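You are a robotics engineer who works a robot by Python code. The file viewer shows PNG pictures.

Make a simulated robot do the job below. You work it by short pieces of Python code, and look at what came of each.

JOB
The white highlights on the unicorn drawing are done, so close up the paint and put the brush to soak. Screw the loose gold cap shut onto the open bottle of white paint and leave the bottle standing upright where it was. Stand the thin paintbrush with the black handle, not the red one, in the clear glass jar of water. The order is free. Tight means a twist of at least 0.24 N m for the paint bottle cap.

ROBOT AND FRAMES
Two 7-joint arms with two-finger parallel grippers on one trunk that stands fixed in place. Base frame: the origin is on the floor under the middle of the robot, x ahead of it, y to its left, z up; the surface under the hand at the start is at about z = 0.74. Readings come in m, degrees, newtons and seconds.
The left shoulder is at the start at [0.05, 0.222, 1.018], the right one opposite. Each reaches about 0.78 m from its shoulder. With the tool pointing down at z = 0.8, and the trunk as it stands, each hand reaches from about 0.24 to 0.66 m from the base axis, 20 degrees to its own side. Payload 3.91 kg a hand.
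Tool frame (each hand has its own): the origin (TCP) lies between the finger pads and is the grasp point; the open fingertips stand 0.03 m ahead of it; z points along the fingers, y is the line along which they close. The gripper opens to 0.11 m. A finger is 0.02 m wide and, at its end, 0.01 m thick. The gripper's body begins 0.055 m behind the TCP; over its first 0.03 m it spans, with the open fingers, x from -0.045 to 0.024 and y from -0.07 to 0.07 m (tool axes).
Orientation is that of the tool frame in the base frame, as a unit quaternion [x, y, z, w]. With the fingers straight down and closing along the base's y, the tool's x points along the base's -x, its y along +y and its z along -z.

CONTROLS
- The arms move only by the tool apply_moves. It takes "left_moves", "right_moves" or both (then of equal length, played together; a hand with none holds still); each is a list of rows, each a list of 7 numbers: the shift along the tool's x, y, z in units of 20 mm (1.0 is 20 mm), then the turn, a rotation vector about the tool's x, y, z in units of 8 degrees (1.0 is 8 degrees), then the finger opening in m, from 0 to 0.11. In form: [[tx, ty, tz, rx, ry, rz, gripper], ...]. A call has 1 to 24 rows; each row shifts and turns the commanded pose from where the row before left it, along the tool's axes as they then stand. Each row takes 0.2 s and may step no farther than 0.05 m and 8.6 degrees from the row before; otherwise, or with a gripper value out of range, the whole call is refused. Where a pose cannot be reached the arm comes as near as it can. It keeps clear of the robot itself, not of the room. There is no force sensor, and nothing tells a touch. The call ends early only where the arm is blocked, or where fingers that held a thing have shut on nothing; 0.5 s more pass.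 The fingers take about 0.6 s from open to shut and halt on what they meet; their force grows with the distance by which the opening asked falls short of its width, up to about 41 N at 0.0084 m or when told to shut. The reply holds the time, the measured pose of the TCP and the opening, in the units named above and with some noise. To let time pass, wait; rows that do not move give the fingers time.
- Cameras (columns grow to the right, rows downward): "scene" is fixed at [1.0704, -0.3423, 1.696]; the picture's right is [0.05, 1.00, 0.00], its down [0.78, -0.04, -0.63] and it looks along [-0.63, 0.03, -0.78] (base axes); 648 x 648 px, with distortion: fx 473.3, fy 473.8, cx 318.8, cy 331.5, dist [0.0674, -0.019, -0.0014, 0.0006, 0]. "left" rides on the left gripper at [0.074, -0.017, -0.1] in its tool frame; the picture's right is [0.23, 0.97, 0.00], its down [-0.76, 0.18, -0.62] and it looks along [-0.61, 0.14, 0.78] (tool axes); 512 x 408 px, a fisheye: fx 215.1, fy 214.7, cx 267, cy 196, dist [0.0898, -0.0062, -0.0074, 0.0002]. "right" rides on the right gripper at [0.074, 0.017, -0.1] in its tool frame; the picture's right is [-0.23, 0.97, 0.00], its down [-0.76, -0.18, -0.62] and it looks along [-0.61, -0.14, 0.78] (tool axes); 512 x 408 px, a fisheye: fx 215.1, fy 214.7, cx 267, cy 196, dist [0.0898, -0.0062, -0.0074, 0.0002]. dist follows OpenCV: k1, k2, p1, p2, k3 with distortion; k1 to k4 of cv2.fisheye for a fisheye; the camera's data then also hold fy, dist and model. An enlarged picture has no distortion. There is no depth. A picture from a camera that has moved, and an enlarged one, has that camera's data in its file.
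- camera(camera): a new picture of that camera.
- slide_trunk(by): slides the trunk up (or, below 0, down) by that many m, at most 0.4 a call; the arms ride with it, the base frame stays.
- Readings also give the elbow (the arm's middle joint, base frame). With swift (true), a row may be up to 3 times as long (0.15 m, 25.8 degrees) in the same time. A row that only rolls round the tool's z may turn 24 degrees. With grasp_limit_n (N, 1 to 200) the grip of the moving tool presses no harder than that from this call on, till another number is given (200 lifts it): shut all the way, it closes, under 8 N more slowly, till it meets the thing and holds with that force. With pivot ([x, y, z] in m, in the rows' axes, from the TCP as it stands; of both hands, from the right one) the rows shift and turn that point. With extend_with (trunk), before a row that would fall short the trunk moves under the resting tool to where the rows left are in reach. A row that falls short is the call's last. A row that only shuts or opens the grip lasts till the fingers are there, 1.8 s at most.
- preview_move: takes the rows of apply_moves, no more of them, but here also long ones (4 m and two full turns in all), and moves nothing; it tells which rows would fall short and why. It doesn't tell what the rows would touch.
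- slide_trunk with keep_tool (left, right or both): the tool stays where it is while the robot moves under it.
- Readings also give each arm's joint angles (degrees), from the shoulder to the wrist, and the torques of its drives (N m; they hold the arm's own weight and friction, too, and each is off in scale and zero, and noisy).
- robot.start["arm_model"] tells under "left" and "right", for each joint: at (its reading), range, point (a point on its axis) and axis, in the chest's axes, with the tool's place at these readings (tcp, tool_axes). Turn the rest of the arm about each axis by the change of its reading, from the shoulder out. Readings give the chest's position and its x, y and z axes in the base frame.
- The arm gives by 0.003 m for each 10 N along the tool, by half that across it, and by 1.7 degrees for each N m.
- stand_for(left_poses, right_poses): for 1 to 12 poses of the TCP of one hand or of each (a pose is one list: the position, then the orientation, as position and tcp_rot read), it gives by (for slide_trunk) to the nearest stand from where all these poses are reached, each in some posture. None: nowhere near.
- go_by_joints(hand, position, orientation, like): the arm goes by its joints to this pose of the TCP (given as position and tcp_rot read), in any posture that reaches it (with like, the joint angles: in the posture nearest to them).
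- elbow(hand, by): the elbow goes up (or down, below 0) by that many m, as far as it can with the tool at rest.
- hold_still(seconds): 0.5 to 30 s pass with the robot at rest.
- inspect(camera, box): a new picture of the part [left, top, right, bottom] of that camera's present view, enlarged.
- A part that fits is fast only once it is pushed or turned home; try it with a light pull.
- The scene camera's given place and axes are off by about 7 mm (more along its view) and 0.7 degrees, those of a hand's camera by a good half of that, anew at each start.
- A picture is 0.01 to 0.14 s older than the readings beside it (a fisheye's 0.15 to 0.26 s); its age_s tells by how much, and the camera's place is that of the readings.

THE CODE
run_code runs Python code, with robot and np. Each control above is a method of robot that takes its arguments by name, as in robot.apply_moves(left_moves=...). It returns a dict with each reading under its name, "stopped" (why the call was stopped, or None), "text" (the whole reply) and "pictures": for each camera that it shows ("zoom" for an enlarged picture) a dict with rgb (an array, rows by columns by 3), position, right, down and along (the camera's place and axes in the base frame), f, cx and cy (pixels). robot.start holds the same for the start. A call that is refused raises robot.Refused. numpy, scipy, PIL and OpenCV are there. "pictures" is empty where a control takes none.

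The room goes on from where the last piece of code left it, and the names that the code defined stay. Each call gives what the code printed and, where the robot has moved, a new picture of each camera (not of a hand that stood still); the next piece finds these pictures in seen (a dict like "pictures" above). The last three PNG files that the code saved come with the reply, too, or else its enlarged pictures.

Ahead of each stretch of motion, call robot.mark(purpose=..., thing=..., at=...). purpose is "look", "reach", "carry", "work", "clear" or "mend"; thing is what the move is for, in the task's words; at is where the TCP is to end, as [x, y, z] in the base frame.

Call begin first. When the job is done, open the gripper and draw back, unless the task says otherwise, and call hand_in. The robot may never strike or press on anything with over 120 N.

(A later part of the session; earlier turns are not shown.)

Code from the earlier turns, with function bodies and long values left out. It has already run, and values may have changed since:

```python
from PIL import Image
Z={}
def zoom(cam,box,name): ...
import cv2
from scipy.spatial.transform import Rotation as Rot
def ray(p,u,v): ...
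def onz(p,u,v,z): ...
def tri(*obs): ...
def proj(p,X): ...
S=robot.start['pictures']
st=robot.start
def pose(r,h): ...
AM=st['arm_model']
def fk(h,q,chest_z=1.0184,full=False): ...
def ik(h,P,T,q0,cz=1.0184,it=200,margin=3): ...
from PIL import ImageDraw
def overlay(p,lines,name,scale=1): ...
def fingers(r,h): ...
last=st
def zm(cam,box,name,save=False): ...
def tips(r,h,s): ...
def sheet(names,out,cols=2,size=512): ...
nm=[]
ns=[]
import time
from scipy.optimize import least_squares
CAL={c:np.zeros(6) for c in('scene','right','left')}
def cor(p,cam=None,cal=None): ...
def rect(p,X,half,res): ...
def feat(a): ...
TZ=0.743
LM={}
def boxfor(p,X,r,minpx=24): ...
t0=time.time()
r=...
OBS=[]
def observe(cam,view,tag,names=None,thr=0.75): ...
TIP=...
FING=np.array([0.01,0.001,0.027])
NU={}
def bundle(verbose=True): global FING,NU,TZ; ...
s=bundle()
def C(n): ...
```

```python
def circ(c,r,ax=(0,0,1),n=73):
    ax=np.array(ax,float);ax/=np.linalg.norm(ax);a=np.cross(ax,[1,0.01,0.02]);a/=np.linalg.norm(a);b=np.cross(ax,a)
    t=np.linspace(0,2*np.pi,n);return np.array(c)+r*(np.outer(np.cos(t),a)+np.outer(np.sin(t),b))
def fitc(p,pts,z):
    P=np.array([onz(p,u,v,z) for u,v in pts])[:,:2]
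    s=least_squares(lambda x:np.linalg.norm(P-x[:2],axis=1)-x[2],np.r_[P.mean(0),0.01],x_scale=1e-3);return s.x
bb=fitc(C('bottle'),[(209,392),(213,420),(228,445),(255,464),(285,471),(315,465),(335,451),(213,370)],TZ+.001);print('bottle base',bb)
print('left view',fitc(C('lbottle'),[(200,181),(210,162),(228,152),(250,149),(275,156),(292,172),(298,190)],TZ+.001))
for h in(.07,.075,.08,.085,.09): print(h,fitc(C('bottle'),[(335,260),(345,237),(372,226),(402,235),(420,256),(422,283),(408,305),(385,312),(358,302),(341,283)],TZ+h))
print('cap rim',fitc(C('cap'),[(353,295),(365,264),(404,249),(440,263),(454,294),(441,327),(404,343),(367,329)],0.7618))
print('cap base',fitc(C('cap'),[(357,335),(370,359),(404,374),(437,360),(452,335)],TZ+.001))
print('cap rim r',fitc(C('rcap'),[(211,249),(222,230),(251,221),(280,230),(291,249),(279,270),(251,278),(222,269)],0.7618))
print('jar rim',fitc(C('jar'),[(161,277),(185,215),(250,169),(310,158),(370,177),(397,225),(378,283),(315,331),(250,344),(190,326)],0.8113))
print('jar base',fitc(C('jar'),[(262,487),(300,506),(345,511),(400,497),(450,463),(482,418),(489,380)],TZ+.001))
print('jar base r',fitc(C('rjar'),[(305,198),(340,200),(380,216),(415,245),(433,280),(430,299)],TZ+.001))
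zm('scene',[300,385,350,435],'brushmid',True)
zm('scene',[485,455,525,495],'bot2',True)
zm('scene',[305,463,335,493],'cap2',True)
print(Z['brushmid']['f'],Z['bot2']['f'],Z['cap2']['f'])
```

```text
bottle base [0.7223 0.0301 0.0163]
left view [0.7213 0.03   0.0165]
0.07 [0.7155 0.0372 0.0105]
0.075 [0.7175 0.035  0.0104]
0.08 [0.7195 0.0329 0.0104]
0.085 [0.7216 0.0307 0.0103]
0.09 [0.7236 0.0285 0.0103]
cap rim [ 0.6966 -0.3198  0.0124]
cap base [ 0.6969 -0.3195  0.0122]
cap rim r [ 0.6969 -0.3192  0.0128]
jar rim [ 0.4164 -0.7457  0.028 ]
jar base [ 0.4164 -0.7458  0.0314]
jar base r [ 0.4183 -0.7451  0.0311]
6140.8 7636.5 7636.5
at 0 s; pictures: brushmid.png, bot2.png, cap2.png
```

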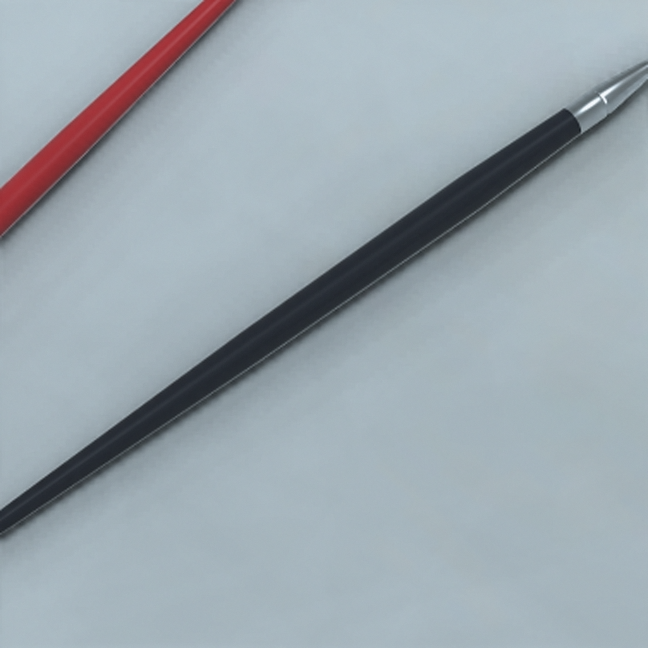

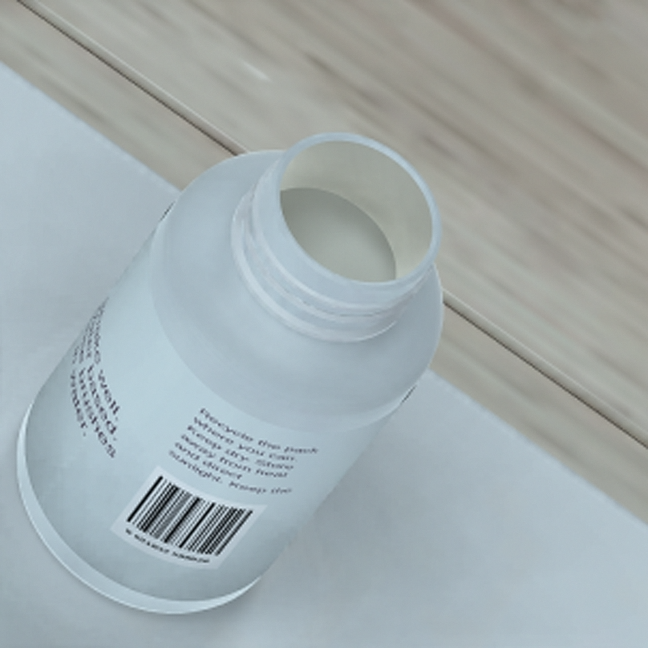

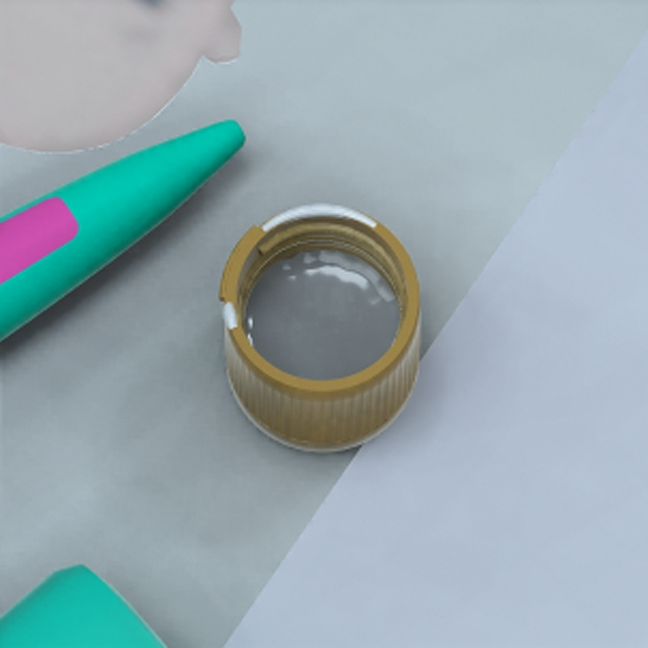

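```python
from scipy.spatial.transform import Slerp
CMD={h:[np.array(AM[h]['tcp'])+[0,0,1.0184],Rot.from_matrix(np.array(AM[h]['tool_axes']).T).as_matrix(),0.11] for h in('left','right')}
UP=np.array([0,0,1.])
def unit(v): v=np.array(v,float);return v/np.linalg.norm(v)
def frame(z,x):
    z=unit(z);x=unit(np.array(x)-z*(z@np.array(x)));return np.array([x,np.cross(z,x),z]).T
def rotm(ax,deg): return Rot.from_rotvec(unit(ax)*np.radians(deg)).as_matrix()
def bez(pts,s):
    p=[np.array(a,float) for a in pts]
    while len(p)>1: p=[(1-s)*a+s*b for a,b in zip(p[:-1],p[1:])]
    return p[0]
def sm(s,a,b):
    t=np.clip((s-a)/(b-a),0,1);return t
def curve(h,pts,T1=None,g1=None,rot=(0,1),grip=(0,1),start=None):
    P0,T0,g0=start or CMD[h]
    P0=P0.copy();T0=T0.copy()
    T1=T0 if T1 is None else T1;g1=g0 if g1 is None else g1
    rv=Rot.from_matrix(T0.T@T1).as_rotvec()
    return lambda s:(bez([P0]+list(pts),s),T0@Rot.from_rotvec(rv*sm(s,*rot)).as_matrix(),g0+(g1-g0)*sm(s,*grip))
def sample(fn,v=0.04,w=8.0,n=None,ramp=2):
    ss=np.linspace(0,1,401);Q=[fn(s) for s in ss]
    c=[0]+[max(np.linalg.norm(b[0]-a[0])/v,np.degrees(Rot.from_matrix(a[1].T@b[1]).magnitude())/w,1e-9) for a,b in zip(Q[:-1],Q[1:])]
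    c=np.cumsum(c)
    def wts(n): return np.array([min(1,(i+1)/(ramp+1),(n-i)/(ramp+1)) for i in range(n)])
    if n is None:
        n=1
        while wts(n).sum()<c[-1]: n+=1
    k=np.cumsum(wts(n));k=k/k[-1]*c[-1]
    return [fn(s) for s in np.interp(k,c,ss)]
def torows(h,poses,start=None):
    P,T,g=start or CMD[h];rows=[]
    for p,t,g in poses:
        rows.append([float(a) for a in np.r_[T.T@(p-P)/0.02,np.degrees(Rot.from_matrix(T.T@t).as_rotvec())/8,g]]);P,T=p,t
    return rows
def preview(**kw):
    r=robot.preview_move(**{h+'_moves':torows(h,p) for h,p in kw.items()});print(r['text']);return r
def report(r,hs=('left','right')):
    for h in hs:
        P,T=pose(r,h)
        print(h,P,'err mm',((P-CMD[h][0])*1e3).round(1),'deg',np.degrees(Rot.from_matrix(CMD[h][1].T@T).as_rotvec()).round(2),'open',r[h+'_opening'],'\n  q',r[h+'_joint angles'],'tau',r[h+'_joint torques'])
def go(left=None,right=None,quiet=False,**opt):
    global last
    kw={h:p for h,p in(('left',left),('right',right)) if p is not None}
    n=len(next(iter(kw.values())))
    for i in range(0,n,24):
        r=robot.apply_moves(**{h+'_moves':torows(h,p[i:i+24]) for h,p in kw.items()},**opt)
        last=r
        for h,p in kw.items(): CMD[h]=list(p[i:i+24][-1])
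        if r['stopped']:
            print('STOPPED',r['stopped'],r['text']);break
    if not quiet: print('t',r['t'],'rows',n,'chest',r['chest position']);report(r,kw.keys())
    return r
btip=np.array([0.479,-0.2254,0.7446]);bend=np.array([0.5802,-0.3676,0.7433])
fb=unit((bend-btip)*[1,1,0]);Tb=frame(-UP,-fb)
Gb=btip+fb*0.11;Gb[2]=TZ+0.0305
pre=Gb+UP*0.05
pa=sample(curve('right',[pre+UP*0.1,pre],Tb,0.034,rot=(0,.9),grip=(0.2,.9)))
print(len(pa),Gb);preview(right=pa+[(Gb,Tb,0.034)])
```

```text
11 [ 0.5428 -0.315   0.7719]
right hand would fall short: row 12 (row 12: joint 1, 2 at its end (1 is at the shoulder); short by 0.013 m and 0.0 degrees; another posture of the arm reaches the last pose; with extend_with the robot looks for a place from which the rows are in reach)
at 0 s; pictures: scene
```

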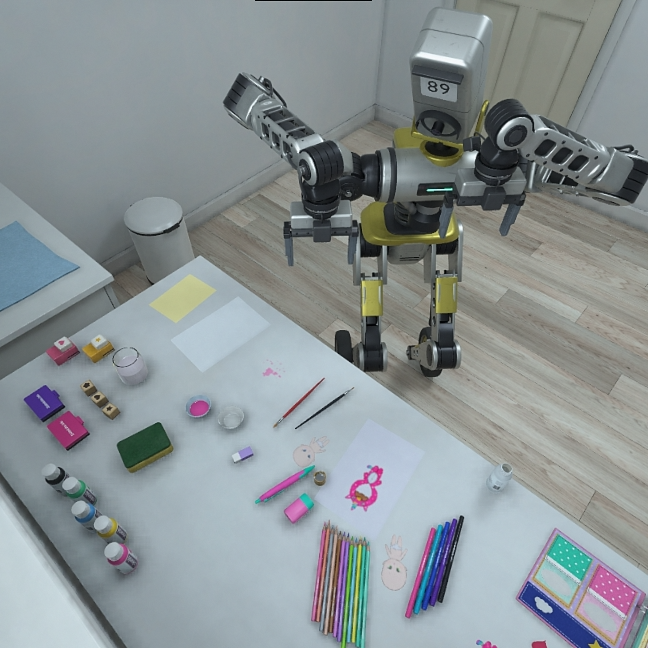

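```python
rng=np.random.default_rng(0)
def sols(h,P,T,n=60,cz=1.0184):
    rg=np.array(AM[h]['range']);out=[]
    for i in range(n):
        q,e=ik(h,P,T,rng.uniform(rg[:,0],rg[:,1]),cz,it=80)
        if e<2e-4: out.append(q)
    return out
JAR=np.array([0.4168,-0.7457,TZ]);CAP=np.array([0.6968,-0.3195,TZ]);BOT=np.array([0.722,0.0301,TZ])
def hv(deg): return np.array([np.cos(np.radians(deg)),np.sin(np.radians(deg)),0])
def tilt(f,th): th=np.radians(th);return frame(f*np.sin(th)-UP*np.cos(th),-f*np.cos(th)-UP*np.sin(th))
for q in sorted(sols('right',Gb+UP*0.07,Tb),key=lambda q:(q[1]>90,q[5]>0,q[2])):
    print(q.round(0),fk('right',q,full=True)[2][3].round(2))
```

```text
[ 119.   35. -143.   70.  127.  -68.   72.] [ 0.28 -0.38  1.13]
[ 117.   36. -138.   70.  122.  -71.   74.] [ 0.28 -0.39  1.12]
[ 112.   40. -127.   70.  114.  -76.   76.] [ 0.27 -0.4   1.1 ]
[ 109.   42. -121.   70.  110.  -78.   77.] [ 0.27 -0.41  1.08]
[  99.   45. -102.   70.   98.  -86.   79.] [ 0.27 -0.42  1.05]
[  67.   37.  -44.   70.   60. -112.   74.] [ 0.28 -0.39  0.94]
[  67.   37.  -43.   70.   60. -112.   74.] [ 0.28 -0.39  0.93]
[  67.   37.  -43.   70.   60. -112.   74.] [ 0.28 -0.39  0.93]
[  67.   37.  -43.   70.   60. -112.   74.] [ 0.28 -0.39  0.93]
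[  70.  -17.   51.   70.  -59. -112.   14.] [ 0.33 -0.15  0.93]
[ 108.  -20.  119.   70. -114.  -75.   12.] [ 0.32 -0.14  1.1 ]
[ 108.  -20.  119.   70. -114.  -75.   12.] [ 0.32 -0.14  1.1 ]
[ 119.  -10.  144.   70. -139.  -63.   21.] [ 0.32 -0.18  1.15]
[ 119.   34. -144.   70.  -53.   68. -108.] [ 0.28 -0.38  1.13]
[ 118.   35. -141.   70.  -55.   69. -108.] [ 0.28 -0.38  1.12]
[ 117.   36. -139.   70.  -57.   70. -107.] [ 0.28 -0.39  1.12]
[ 103.   44. -111.   70.  -77.   83. -101.] [ 0.27 -0.41  1.06]
[  76.   43.  -63.   70. -106.  103. -102.] [ 0.28 -0.41  0.97]
[  76.   42.  -61.   70. -107.  104. -102.] [ 0.28 -0.41  0.97]
[  73.   41.  -57.   70. -110.  105. -103.] [ 0.28 -0.41  0.96]
[  67.   37.  -43.   70. -120.  112. -106.] [ 0.28 -0.39  0.93]
[  70.  -17.   52.   70.  121.  112. -166.] [ 0.33 -0.15  0.93]
[ 115.  -15.  134.   70.   52.   68. -163.] [ 0.32 -0.16  1.13]
[ 119.  -10.  144.   70.   41.   63. -159.] [ 0.32 -0.18  1.15]
[ 119.  -10.  144.   70.   41.   63. -159.] [ 0.31 -0.18  1.15]
[ 119.  -10.  144.   70.   41.   63. -159.] [ 0.31 -0.18  1.15]
[-62. 144.  41.  70. 124. -70.  73.] [ 0.28 -0.39  1.12]
[-62. 144.  41.  70. 124. -70.  73.] [ 0.28 -0.39  1.12]
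[-62. 144.  41.  70. 124. -70.  73.] [ 0.28 -0.39  1.12]
[-63. 143.  42.  70. 122. -71.  74.] [ 0.28 -0.39  1.12]
[-63. 143.  42.  70. 122. -71.  74.] [ 0.28 -0.39  1.12]
[-63. 143.  42.  70. 122. -71.  74.] [ 0.28 -0.39  1.12]
[ -62.  144.   41.   70.  -56.   70. -107.] [ 0.28 -0.39  1.12]
at 0 s; pictures: none, as the robot has not moved
```

```python
def simulate(h,q,poses,cz=1.0184,show=True):
    out=[]
    for P,T,g in poses:
        q,e=ik(h,P,T,q,cz);out.append((q,e))
    if show: print(q.round(0),'maxerr',round(max(e for _,e in out),4),'elbow',fk(h,q,cz,True)[2][3].round(2))
    return q
qA=np.array([99,45,-102,70,98,-86,79.]);q0=np.array(st['right_joint angles'])
for s in np.linspace(0,1,6): P,T=fk('right',q0+(qA-q0)*s);print(P,T[:,2])
Tj=tilt(fb,55);tipT=np.array([0.11,0,0.027])
Pj=JAR-fb*0.025+UP*0.008-Tj@tipT
Tc=tilt(hv(-8),30);capT=np.array([0,0,0.021]);Pc=CAP+UP*0.014-Tc@capT
Th=rotm([1,0,0],90)@tilt(hv(0),30);H=np.array([0.53,-0.17,0.90]);Ph=H-Th@capT
Tg=frame(hv(15)*np.cos(.14)-UP*np.sin(.14),UP);botT=np.array([0,0,.016]);Pg=BOT+UP*.048-Tg@botT
W=np.array([0.53,0.0,TZ+.03]);Pw=W+UP*.048-Tg@botT
for q in(qA,np.array([103,44,-111,70,-77,83,-101.])):
    cur=(Gb+UP*.07,Tb,.03)
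    for nme,pts,T in[('brush',[Gb],Tb),('over jar',[Gb+UP*.15,Pj+UP*.09],Tj),('jar',[Pj],Tj),('cap',[Pc+UP*.1-Tc[:,2]*.1,Pc],Tc),('hand',[Ph],Th),('prebot',[Pg-Tg[:,2]*.08],Tg),('bot',[Pg],Tg),('work',[Pw],Tg)]:
        pa=sample(curve('right',pts,T,start=cur));cur=pa[-1];print(nme,len(pa),end=' ');q=simulate('right',q,pa)
p=zm('scene',[245,425,385,565],'caparea')
a=rect(cor(p),CAP+UP*0.008,300,0.0004).astype(np.uint8)
im=Image.fromarray(a);d=ImageDraw.Draw(im)
for s in(-1,1):
    pts=[Pc+Tc@np.array([x,s*y,.0293])-CAP for x,y in[(-.01,.019),(.01,.019),(.01,.03),(-.01,.03),(-.01,.019)]]
    d.line([(300+v[0]/.0004,300+v[1]/.0004) for v in pts],fill=(255,0,0))
im.save('ortho.png')
```

```text
[ 0.3544 -0.3021  1.0552] [-0.0004 -0.0001 -1.    ]
[ 0.3504 -0.4295  1.0295] [ 0.1573  0.2027 -0.9665]
[ 0.3652 -0.4748  0.9398] [ 0.1957  0.3904 -0.8996]
[ 0.4188 -0.4329  0.8543] [ 0.1064  0.4861 -0.8674]
[ 0.4834 -0.3581  0.819 ] [-0.0136  0.375  -0.9269]
[ 0.5456 -0.3179  0.8468] [ 0.0144  0.0083 -0.9999]
brush 4 [  91.   44. -104.   69.   96.  -78.   79.] maxerr 0.0 elbow [ 0.28 -0.41  1.02]
over jar 16 [ 118.   90. -111.   71.   52.  -53.   46.] maxerr 0.0 elbow [ 0.07 -0.52  1.02]
jar 5 [ 109.   89. -121.   70.   47.  -40.   62.] maxerr 0.0 elbow [ 0.08 -0.52  1.02]
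cap 17 [  88.   30. -107.   46.   87.  -49.   30.] maxerr 0.0001 elbow [ 0.32 -0.36  1.  ]
hand 14 [ 43.  62. -50.  98. 161. -31.  -2.] maxerr 0.0 elbow [ 0.16 -0.48  0.91]
prebot 15 [ 29.  -5. -30.  79. 155.  29.  34.] maxerr 0.0001 elbow [ 0.21 -0.19  0.77]
bot 5 [ 44. -15. -20.  47. 143.  14.  41.] maxerr 0.0001 elbow [ 0.26 -0.14  0.82]
work 7 [ 11.   0. -35. 109. 153.  42.  30.] maxerr 0.0 elbow [ 0.12 -0.21  0.73]
brush 4 [  96.   43. -112.   69.  -79.   75. -101.] maxerr 0.0 elbow [ 0.28 -0.41  1.03]
over jar 16 [ 129.   90. -122.   71. -128.   53. -134.] maxerr 0.0 elbow [ 0.07 -0.52  1.02]
jar 5 [ 120.   89. -132.   70. -133.   40. -118.] maxerr 0.0 elbow [ 0.08 -0.52  1.02]
cap 17 [  91.   30. -114.   46.  -88.   46. -150.] maxerr 0.0001 elbow [ 0.32 -0.35  1.01]
hand 14 [  32.   56.  -35.   98.  -37.   35. -169.] maxerr 0.0 elbow [ 0.16 -0.46  0.88]
prebot 15 [  32.   -0.  -37.   79.  -27.  -32. -136.] maxerr 0.0001 elbow [ 0.22 -0.21  0.77]
bot 5 [  45.  -11.  -28.   47.  -40.  -17. -127.] maxerr 0.0001 elbow [ 0.27 -0.16  0.83]
work 7 [  15.    6.  -40.  109.  -29.  -46. -140.] maxerr 0.0 elbow [ 0.14 -0.24  0.74]
at 0 s; pictures: ortho.png
```

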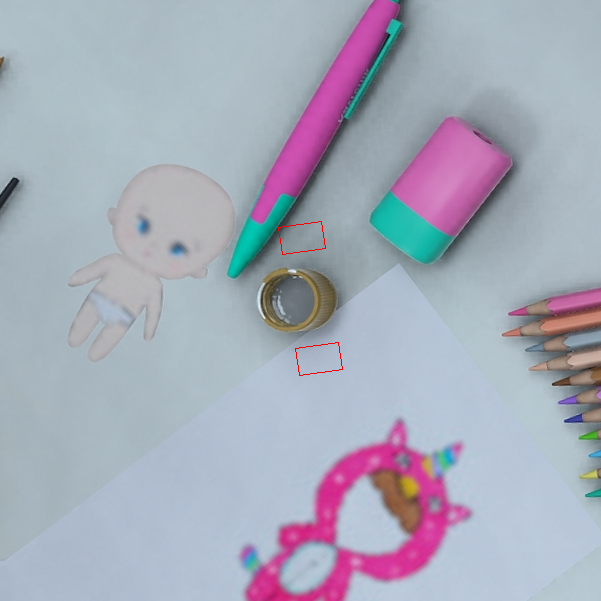

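```python
robot.mark(purpose='reach',thing='thin paintbrush with the black handle',at=[float(a) for a in Gb])
pre=Gb+UP*0.085
qq,e=ik('right',pre,Tb,qA);print(qq,e)
r=robot.go_by_joints(hand='right',position=[float(a) for a in pre],orientation=[float(a) for a in Rot.from_matrix(Tb).as_quat()],like=[float(a) for a in qq])
last=r;CMD['right']=[pre,Tb,0.11];print(r['text']);report(r)
```

```text
[ 100.1378   44.5833 -101.9306   70.1785   98.4026  -87.9941   79.2555] 1.2455314021575214e-06
t: 4.2
left_position: [0.341, -0.0008, 1.1027]
left_tcp_rot: [0.0, 1.0, 0.001, 0.0]
left_opening: 0.1098
left_joint angles: [117.6, 9.8, -69.2, 85.1, -62.2, 115.2, -93.2]
left_joint torques: [13.33, 1.07, 5.46, -2.14, -0.04, 0.07, 0.03]
left_elbow: [0.309, 0.2558, 1.1614]
right_position: [0.5432, -0.3151, 0.8562]
right_tcp_rot: [0.456, 0.89, 0.0, 0.0]
right_opening: 0.1097
right_joint angles: [99.3, 44.6, -100.4, 69.9, 97.6, -88.8, 79.0]
right_joint torques: [12.77, 0.08, 5.89, -0.33, 0.09, -0.04, 0.04]
right_elbow: [0.2727, -0.416, 1.0492]
trunk travel left (down, up): [-0.26, 0.222]
chest position: [-0.0003, -0.0001, 1.0181]
chest axes: [[1.0, 0.0, 0.0], [0.0, 1.0, 0.0001], [0.0, -0.0001, 1.0]]
left [ 0.341  -0.0008  1.1027] err mm [-0.5 -0.2 -0.2] deg [-0.15  0.01  0.04] open 0.1098 
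  q [117.6, 9.8, -69.2, 85.1, -62.2, 115.2, -93.2] tau [13.33, 1.07, 5.46, -2.14, -0.04, 0.07, 0.03]
right [ 0.5432 -0.3151  0.8562] err mm [ 0.4 -0.1 -0.7] deg [ 0.   0.  -0.3] open 0.1097 
  q [99.3, 44.6, -100.4, 69.9, 97.6, -88.8, 79.0] tau [12.77, 0.08, 5.89, -0.33, 0.09, -0.04, 0.04]
at 4 s; pictures: scene, right
```

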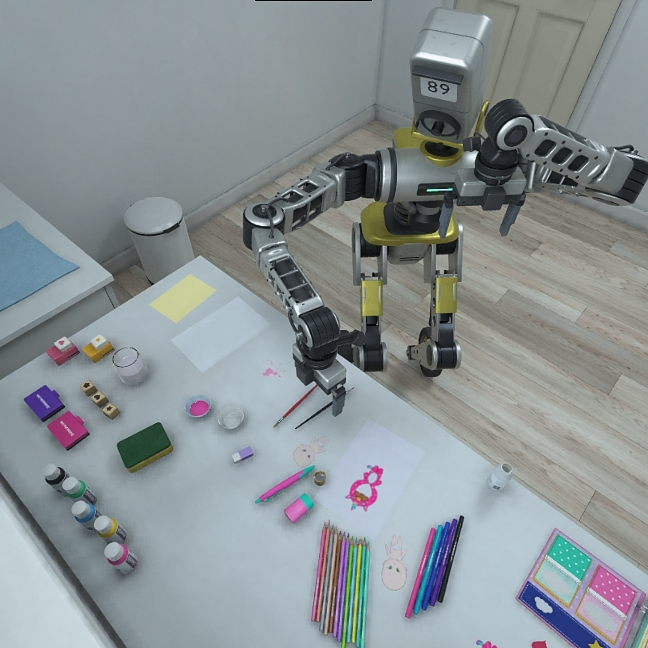

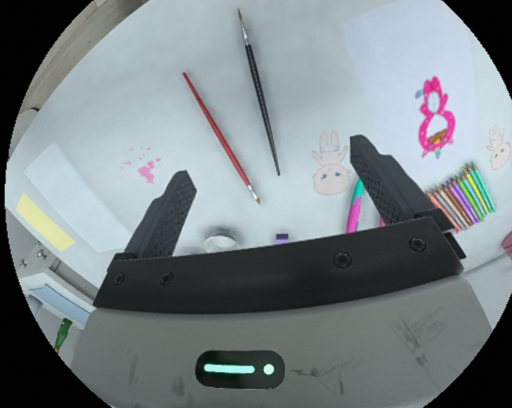

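```python
observe('right',seen['right'],'r1',names=['splat','doll','uni1','uni2','doll2','yel1','yel2','pap2','pap3','pap4'],thr=0.7)
def tipzoom(cam,h,s,name,half=20):
    v=cor(robot.camera(camera=cam)['pictures'][cam],cam) if cam!='scene' else cor(S['scene'],'scene')
    P,T=pose(last,h);X=np.array([P+T@np.array([xs*FING[0],s*(last[h+'_opening']/2+FING[1]),FING[2]]) for xs in(1,-1)])
    c=proj(v,X).mean(0);p=zm(cam,[c[0]-half,c[1]-half,c[0]+half,c[1]+half],name,True)
    print(name,proj(cor(p),X).ravel())
s=bundle()
tipzoom('scene','right',1,'s1');tipzoom('left','right',1,'l1',25)
zm('right',[165,0,355,190],'rb1',True)
```

```text
r1 splat 0.77 [-0.7 -1.2]
r1 doll 0.92 [ 0.4 -1.3]
r1 uni1 0.96 [ 0.3 -0.4]
r1 uni2 0.95 [ 0.9 -0.4]
r1 yel1 0.95 [1.8 0.5]
r1 yel2 0.96 [ 0.6 -0.1]
r1 pap2 0.84 [-1.  -1.7]
scene [-1.3  1.7  6.4] [-0.16  0.16  0.03] sd [1.1 1.4 1.6] [0.05 0.06 0.05]
right [ 0.2 -1.9  5.4] [-0.37 -0.13 -0.23] sd [0.2 0.9 1. ] [0.08 0.07 0.07]
left [-2.7 -2.1 -2.8] [ 0.06  0.02 -0.51] sd [0.3 0.9 1.1] [0.1  0.09 0.08]
TZ 0.7414366763809656 0.0012707700977013573 finger [0.0097 0.0009 0.0298] [0.0001 0.0001 0.0014] rms 0.9780219928537653 max 4.655225728135112
s1 [374.5716 281.4896 258.4389 365.2857]
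l1 [305.2687 253.3201 256.1455 273.6447]
at 4 s; pictures: s1.png, l1.png, rb1.png
```

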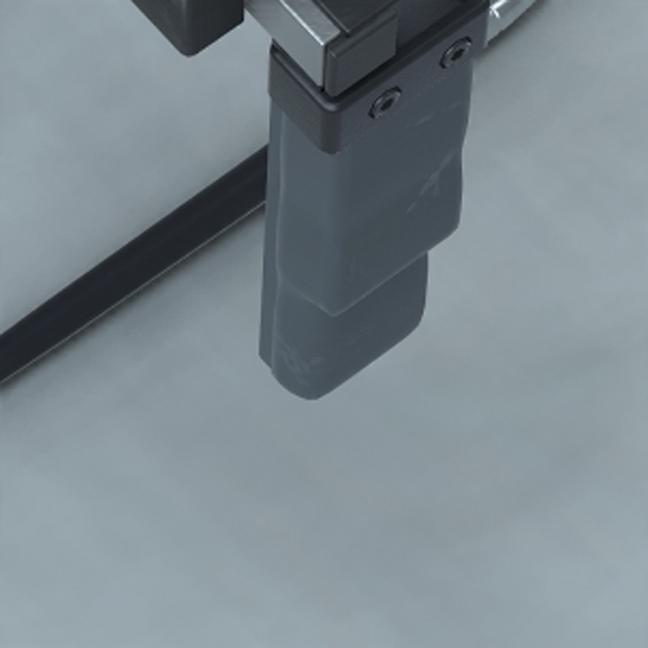

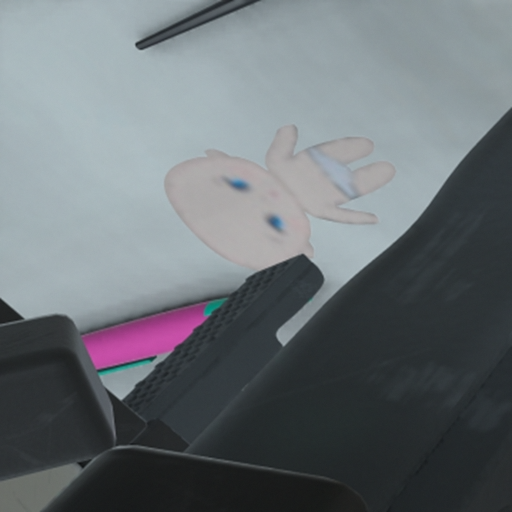

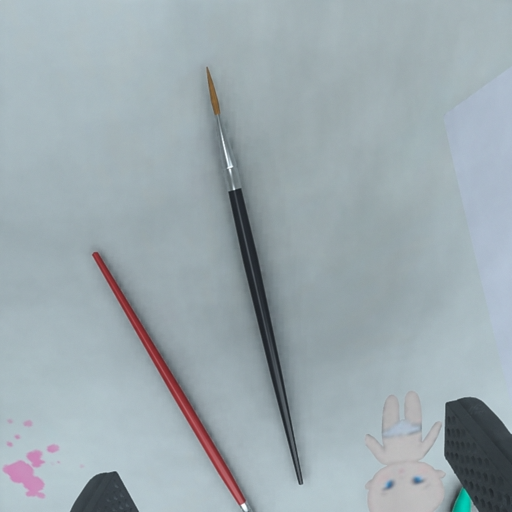

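```python
TIP+=[('s1','right',1,-1,259,357,'r1'),('l1','right',1,1,303,253,'l0'),('l1','right',1,-1,253,273,'l0')]
s=bundle()
for (n,tag,_,_),rr in zip(OBS,s.fun.reshape(-1)[:2*len(OBS)].reshape(-1,2)): print(n,tag,rr.round(1),end='; ')
def C(n,tag=None):
    q=cor(Z[n])
    return cor(q,cal={q['cam']:NU[tag]}) if tag else q
a=tri((C('brush'),603,206),(C('rbrush','r0'),443,107),(C('rb1','r1'),207.5,66));b=tri((C('brush'),215,478),(C('rbrush','r0'),163,360),(C('rb1','r1'),301,484),(C('l1','l0'),138,45))
print('\n',a,b)
P,T=pose(last,'right');print(T.T@(a[0]-P),T.T@(b[0]-P))
print('red',[T.T@(onz(C('rb1','r1'),*uv,TZ+.003)-P) for uv in[(95,254),(243,503)]])
```

```text
scene [-1.1  1.7  5.5] [-0.15  0.15  0.  ] sd [1.  1.4 1.5] [0.04 0.06 0.04]
right [ 0.2 -1.6  5.2] [-0.37 -0.12 -0.24] sd [0.2 0.8 1. ] [0.07 0.07 0.06]
left [-2.9 -1.8 -3. ] [ 0.05  0.09 -0.52] sd [0.2 0.9 1.1] [0.07 0.05 0.06]
TZ 0.7416181071645606 0.0012607101980366354 finger [0.0097 0.0008 0.0293] [0.0001 0.0001 0.0014] rms 0.9524705149377678 max 4.823840292350375
splat r0 [0.7 0.1]; doll r0 [ 0.1 -0.5]; uni1 r0 [-0.   0.9]; uni2 r0 [-0.   0.8]; yel1 r0 [0.4 0.6]; yel2 r0 [0.1 0.8]; pap1 r0 [-3.5 -2.3]; pap2 r0 [-1.9 -1.6]; pap3 r0 [ 0.5 -0.2]; f5 r0 [ 0.4 -0.1]; splat l0 [-0.2 -0.1]; doll l0 [0.6 0.2]; pap4 l0 [-1.1  0.2]; f2 l0 [0.1 1. ]; f4 l0 [-0.5 -0.4]; f5 l0 [ 0.5 -1.1]; splat r1 [0.5 0.1]; doll r1 [-1.  -0.8]; uni1 r1 [0.5 0.1]; uni2 r1 [-0.1 -0. ]; yel1 r1 [-1.4  1.5]; yel2 r1 [ 0.3 -0.4]; pap2 r1 [ 4.8 -1.7]; 
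 (array([ 0.4789, -0.226 ,  0.7443]), [0.0003, 0.0002, 0.0004]) (array([ 0.5796, -0.3686,  0.7437]), [0.0, 0.0005, 0.0005, 0.0004])
[ 0.1099 -0.0002  0.1119] [-0.0646 -0.0017  0.1125]
red [array([ 0.0692, -0.0641,  0.1116]), array([-0.0703, -0.0392,  0.1116])]
at 4 s; pictures: none, as the robot has not moved
```

```python
OBS[:]=[o for o in OBS if not o[0].startswith('pap')];s=bundle()
btip=tri((C('brush'),603,206),(C('rbrush','r0'),443,107),(C('rb1','r1'),207.5,66))[0];bend=tri((C('brush'),215,478),(C('rbrush','r0'),163,360),(C('rb1','r1'),301,484),(C('l1','l0'),138,45))[0]
fb=unit((bend-btip)*[1,1,0]);Tb=frame(-UP,-fb)
Gb=btip+fb*0.108;Gb[2]=TZ+FING[2]+0.0012
print(Gb)
pa=sample(curve('right',[Gb],Tb),v=0.03)
pa=[(p,t,0.028) for p,t,g in pa]
r=go(right=pa,grasp_limit_n=18)
if not r['stopped'] and np.linalg.norm(pose(r,'right')[0]-Gb)<0.002:
    r=go(right=[(Gb,Tb,0.0)])
```

```text
scene [-1.3  1.4  4.6] [-0.15  0.15 -0.01] sd [1.  1.5 1.5] [0.05 0.06 0.04]
right [ 0.2 -0.7  4.7] [-0.23 -0.12 -0.25] sd [0.2 0.8 1. ] [0.08 0.07 0.06]
left [-2.9 -1.2 -3.6] [ 0.06  0.07 -0.52] sd [0.2 0.9 1.1] [0.07 0.05 0.06]
TZ 0.7419785205454216 0.0012796972043187306 finger [0.0097 0.0008 0.0284] [0.0001 0.0001 0.0014] rms 0.4712444934884974 max 1.7736346422036324
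[ 0.541  -0.3142  0.7716]
t 5.8 rows 5 chest [-0.0007, 0.0002, 1.0183]
right [ 0.5417 -0.3133  0.7754] err mm [0.7 0.9 3.8] deg [ 0.1  -0.31 -0.08] open 0.0814 
  q [90.0, 44.3, -100.8, 70.0, 93.5, -80.0, 80.1] tau [10.04, 0.65, 3.2, -0.29, 0.27, 0.0, 0.08]
at 6 s; pictures: scene, right
```

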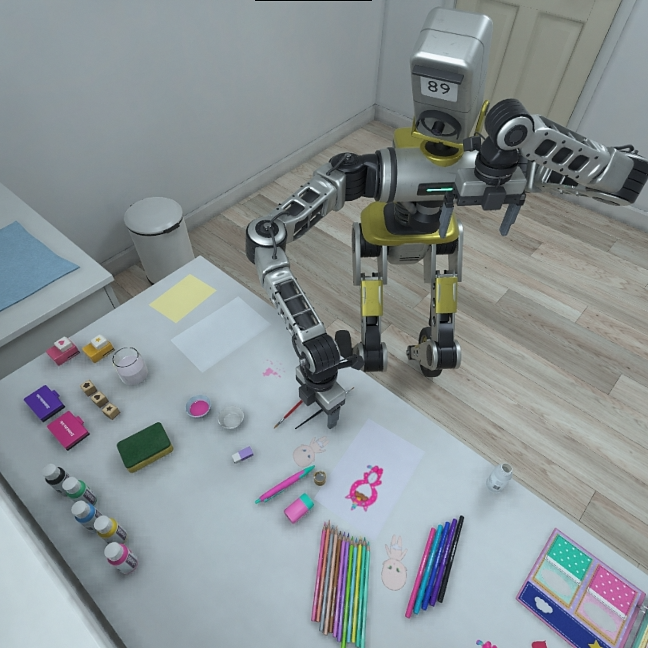

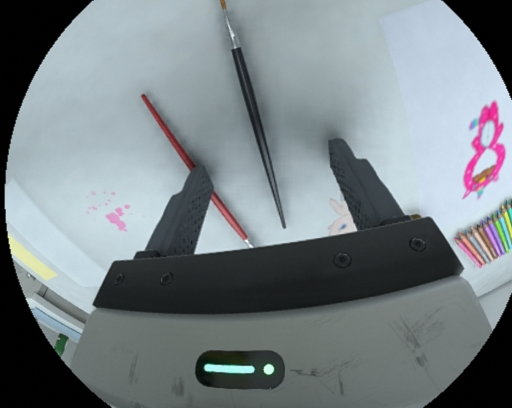

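```python
print(last['text'])
zm('right',[125,75,305,255],'rb2',True)
r=robot.camera(camera='right');print(r['text'])
overlay(C('rb2'),[[btip,bend],[tri((C('brush'),70,472),(C('rbrush','r0'),63,374))[0],tri((C('brush'),405,149),(C('rbrush','r0'),259,77))[0]]],'o1')
```

```text
t: 5.8
left_position: [0.3405, -0.0006, 1.1028]
left_tcp_rot: [0.0, 1.0, 0.0, 0.0]
left_opening: 0.1098
left_joint angles: [117.6, 9.8, -69.2, 85.2, -62.2, 115.2, -93.1]
left_joint torques: [12.58, 1.92, 5.2, -2.11, -0.06, 0.04, 0.0]
left_elbow: [0.3081, 0.2547, 1.1641]
right_position: [0.5417, -0.3133, 0.7754]
right_tcp_rot: [0.459, 0.888, -0.002, 0.002]
right_opening: 0.0814
right_joint angles: [90.0, 44.3, -100.8, 70.0, 93.5, -80.0, 80.1]
right_joint torques: [10.04, 0.65, 3.2, -0.29, 0.27, 0.0, 0.08]
right_elbow: [0.2768, -0.4191, 1.0131]
right joints allow a turn about the tool's z of: [90.0, -250.0]
trunk travel left (down, up): [-0.26, 0.222]
chest position: [-0.0007, 0.0002, 1.0183]
chest axes: [[1.0, 0.0, 0.0005], [0.0, 1.0, -0.0004], [-0.0005, 0.0004, 1.0]]
taken
at 8 s; pictures: rb2.png, o1.png
```

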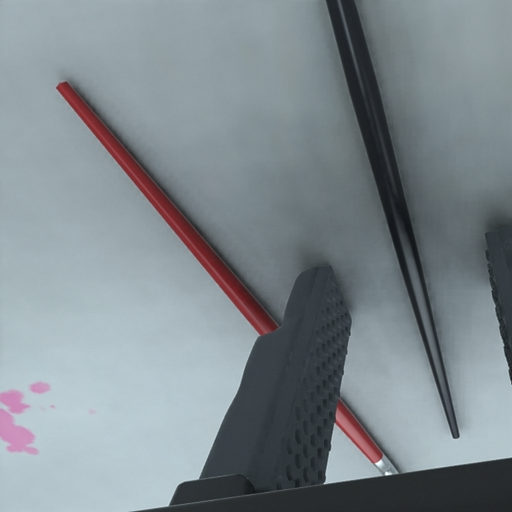

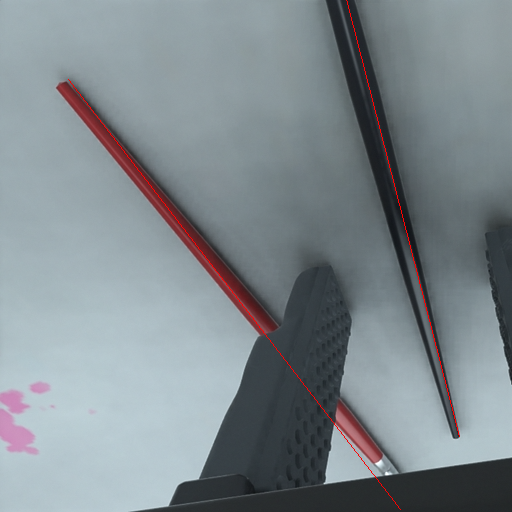

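```python
r=robot.camera(camera='right');p=r['pictures']['right'];print(p['position'],seen['right']['position'],Z['rb2']['position'])
Image.fromarray(p['rgb']).resize((1024,816),Image.BICUBIC).save('a.png')
zm('scene',[270,370,360,460],'sb',True)
```

```text
[ 0.5108 -0.2441  0.872 ] [ 0.5125 -0.2416  0.8755] [ 0.5108 -0.244   0.8719]
at 8 s; pictures: a.png, sb.png
```

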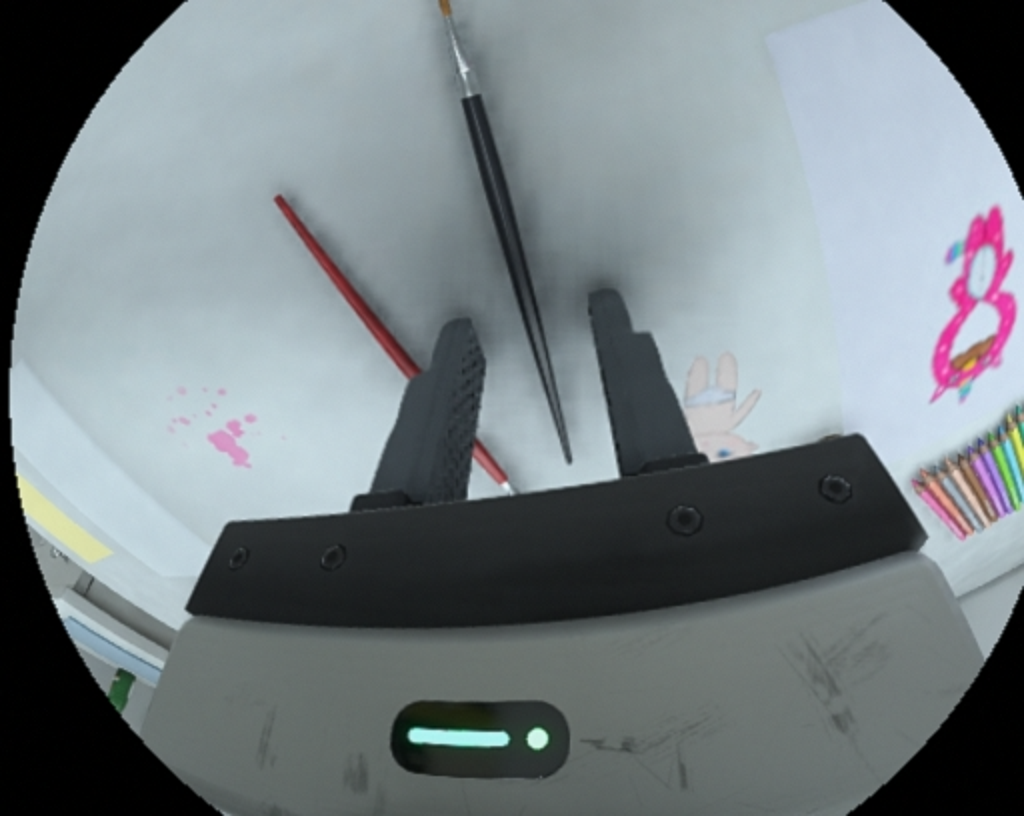

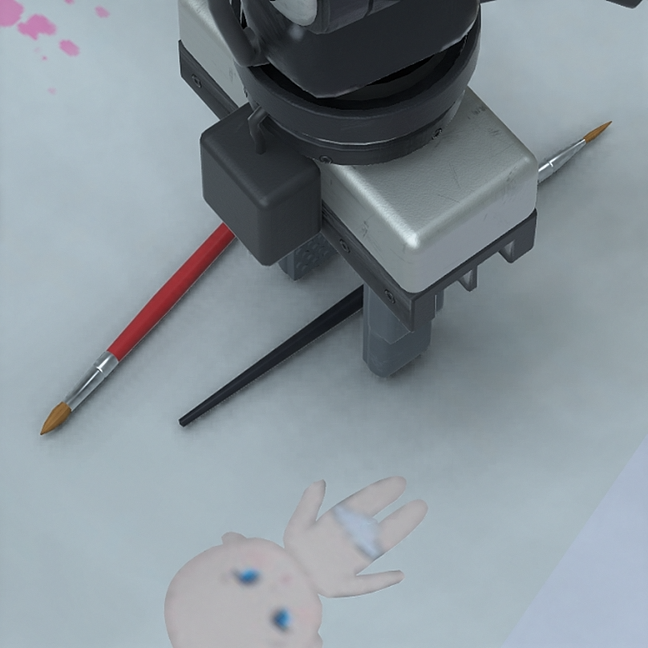

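```python
r=go(right=[(Gb,Tb,0.0)],grasp_limit_n=20)
zm('right',[180,60,350,230],'rb3',True)
```

```text
t 9.4 rows 1 chest [-0.0003, -0.0001, 1.0181]
right [ 0.5396 -0.3141  0.7724] err mm [-1.4  0.1  0.8] deg [ 0.1  -0.05 -0.13] open 0.0049 
  q [89.7, 44.5, -100.7, 70.1, 93.4, -79.6, 80.0] tau [13.23, 0.56, 5.53, -0.1, 0.1, -0.07, 0.07]
at 9 s; pictures: scene, right, rb3.png
```

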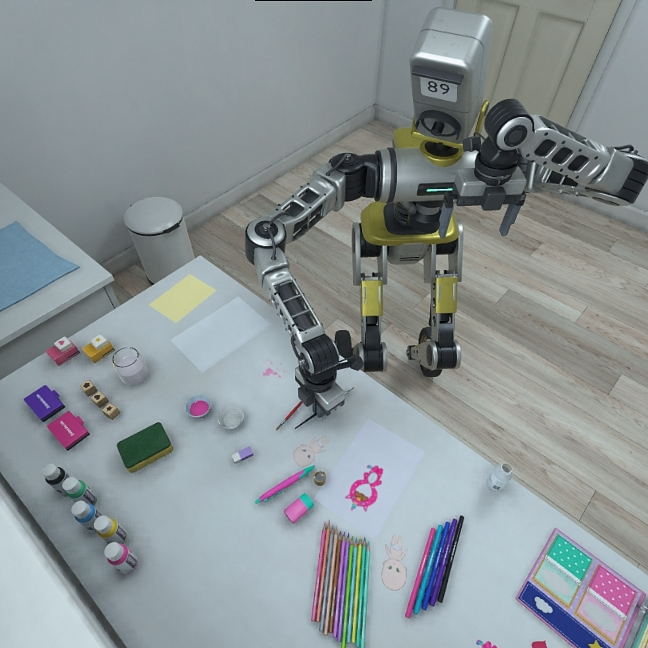

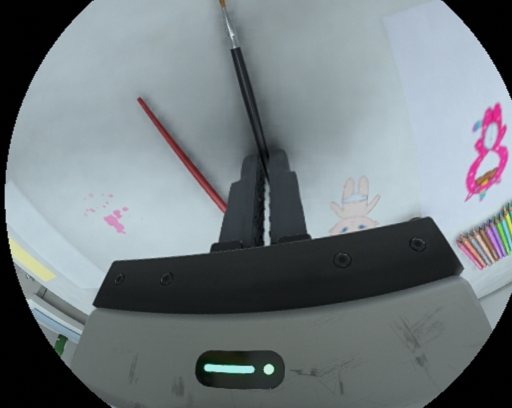

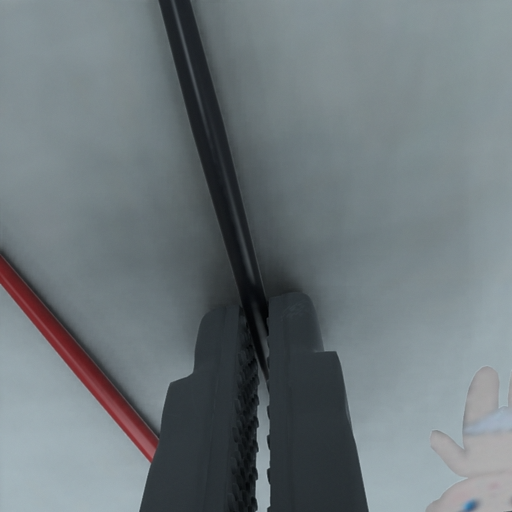

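```python
tipT=np.array([0.107,0,0.0275]);JAR=tri((C('jar'),279,251),(C('rjar','r0'),236,341))[0];print(JAR);JRIM=JAR[2];JAR[2]=TZ
Tj=tilt(fb,56)
Pa=JAR+UP*0.085+fb*0.003-Tj@tipT
pa=sample(curve('right',[Gb+UP*0.2,Pa+UP*0.06,Pa],Tj,rot=(0.06,0.8)),v=0.046)
for p,t,g in pa:
    x=p+t@tipT-JAR;print(round(x@fb,3),round(x[2],3),end=' | ')
r=preview(right=pa+[(JAR-fb*.025+UP*.008-Tj@tipT,Tj,0)])
if 'fall short' not in r['text']:
    robot.mark(purpose='carry',thing='thin paintbrush with the black handle, to the glass jar of water',at=[float(a) for a in JAR-fb*.025+UP*.008-Tj@tipT])
    go(right=pa)
    zm('scene',[80,290,190,400],'sj1',True)
```

```text
[ 0.4158 -0.7462  0.8123]
-0.387 0.017 | -0.382 0.043 | -0.363 0.069 | -0.337 0.089 | -0.307 0.103 | -0.274 0.113 | -0.241 0.12 | -0.206 0.124 | -0.17 0.126 | -0.134 0.126 | -0.096 0.123 | -0.057 0.117 | -0.02 0.108 | -0.002 0.097 | 0.003 0.085 | every row is in reach
t 12.9 rows 15 chest [-0.0001, -0.0002, 1.0172]
right [ 0.4388 -0.7773  0.9315] err mm [-0.1  1.6  0.4] deg [-0.2   0.19 -0.06] open 0.0048 
  q [105.8, 85.7, -103.3, 62.5, 54.1, -47.3, 45.0] tau [6.72, -3.9, 5.72, -0.12, -0.25, 0.42, 0.03]
at 13 s; pictures: scene, right, sj1.png
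```

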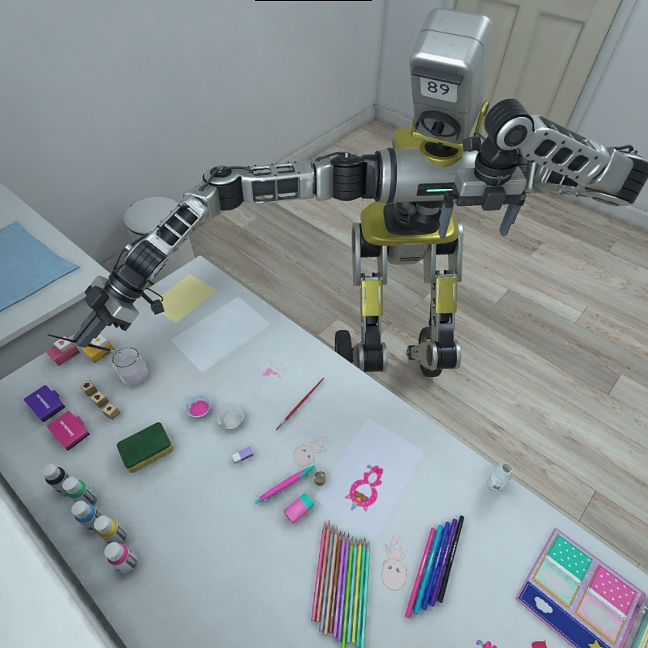

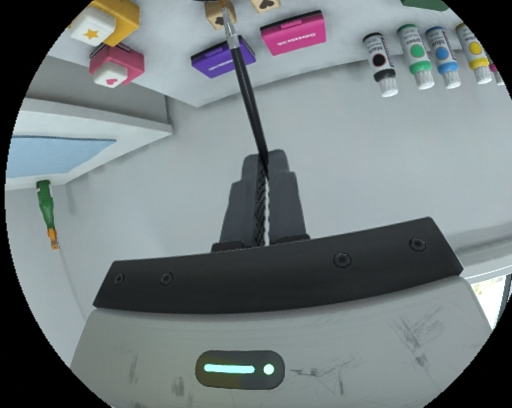

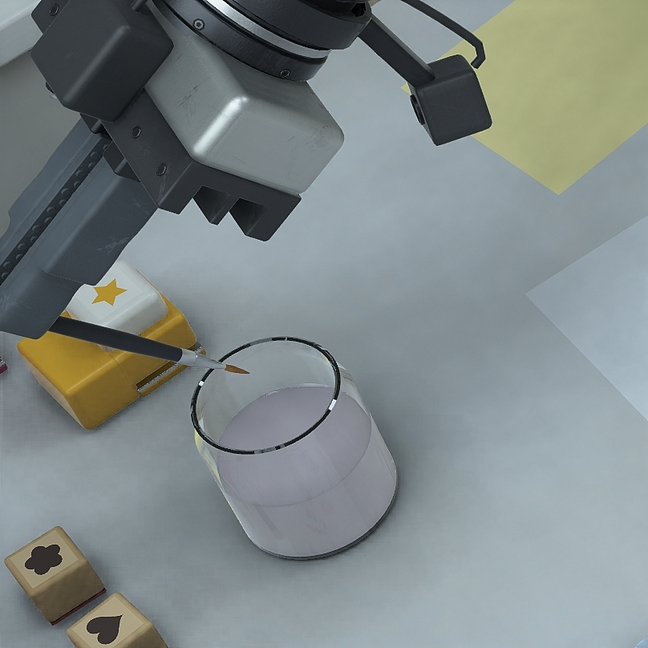

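```python
P,T=pose(last,'right')
def ony(p,u,v,P,T,y=0):
    o,d=ray(p,u,v);o=T.T@(o-P);d=T.T@d;return o+d*(y-o[1])/d[1]
print(proj(C('sj1'),P+T@tipT),ony(C('sj1'),251,374,P,T))
X=tri((C('sj1'),181,355),(cor(seen['right'],'right'),235.5,48));print(X,T.T@(X[0]-P))
zm('scene',[35,290,155,410],'sj2')
overlay(C('sj2'),[[P+T@tipT,P+T@(tipT-[.1745,0,0])],circ(JAR+UP*(JRIM-TZ),.028),circ(JAR,.0313)],'o1',2)
```

```text
[[250.1277 374.6921]] [ 0.1071 -0.      0.0271]
(array([ 0.4277, -0.7614,  0.8557]), [0.0004, 0.0004]) [0.0736 0.0001 0.0265]
at 13 s; pictures: o1.png
```

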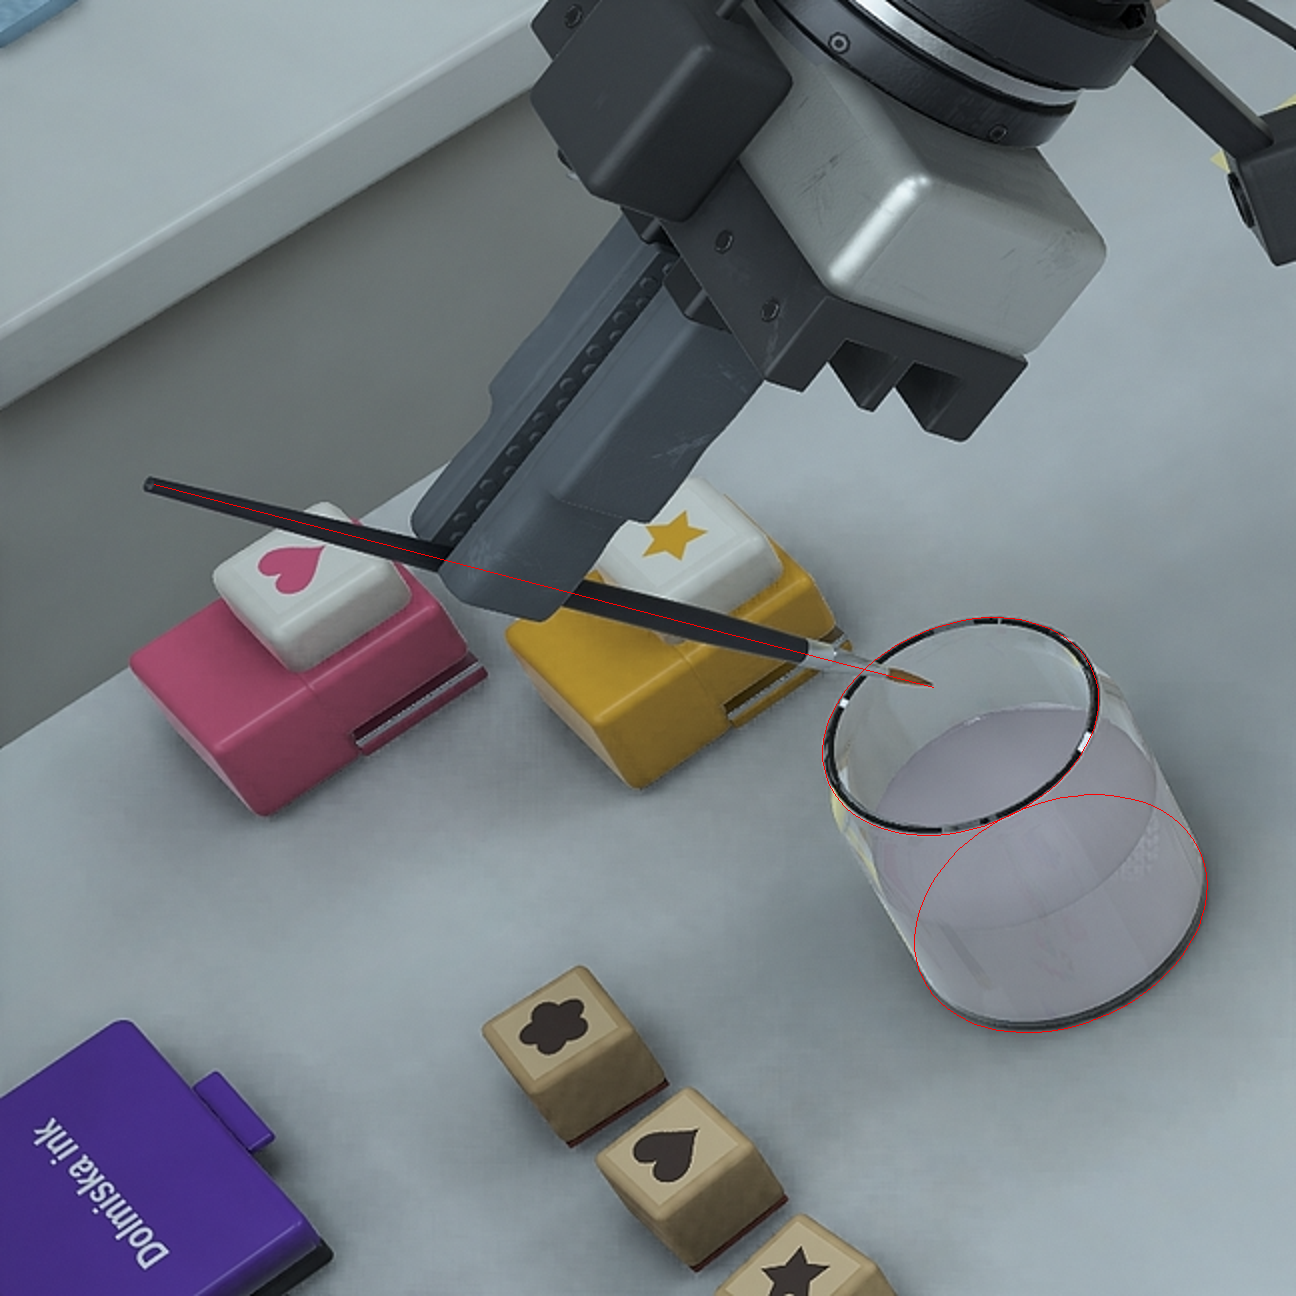

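```python
tipT=np.array([0.107,0,0.0272])
Pj=JAR-fb*0.0235+UP*0.0065-Tj@tipT
r=go(right=sample(curve('right',[Pj],Tj),v=0.022))
zm('scene',[70,300,180,410],'sj3',True)
zm('right',[140,0,330,190],'rj3',True)
```

```text
t 14.6 rows 6 chest [-0.0001, -0.0002, 1.0172]
right [ 0.4242 -0.7573  0.8533] err mm [0.5 0.2 0.9] deg [-0.1  0.3  0. ] open 0.0048 
  q [96.3, 89.6, -108.0, 71.4, 45.0, -40.2, 63.5] tau [5.71, -1.3, 5.95, -0.65, -0.3, 0.21, 0.04]
at 15 s; pictures: scene, right, sj3.png, rj3.png
```

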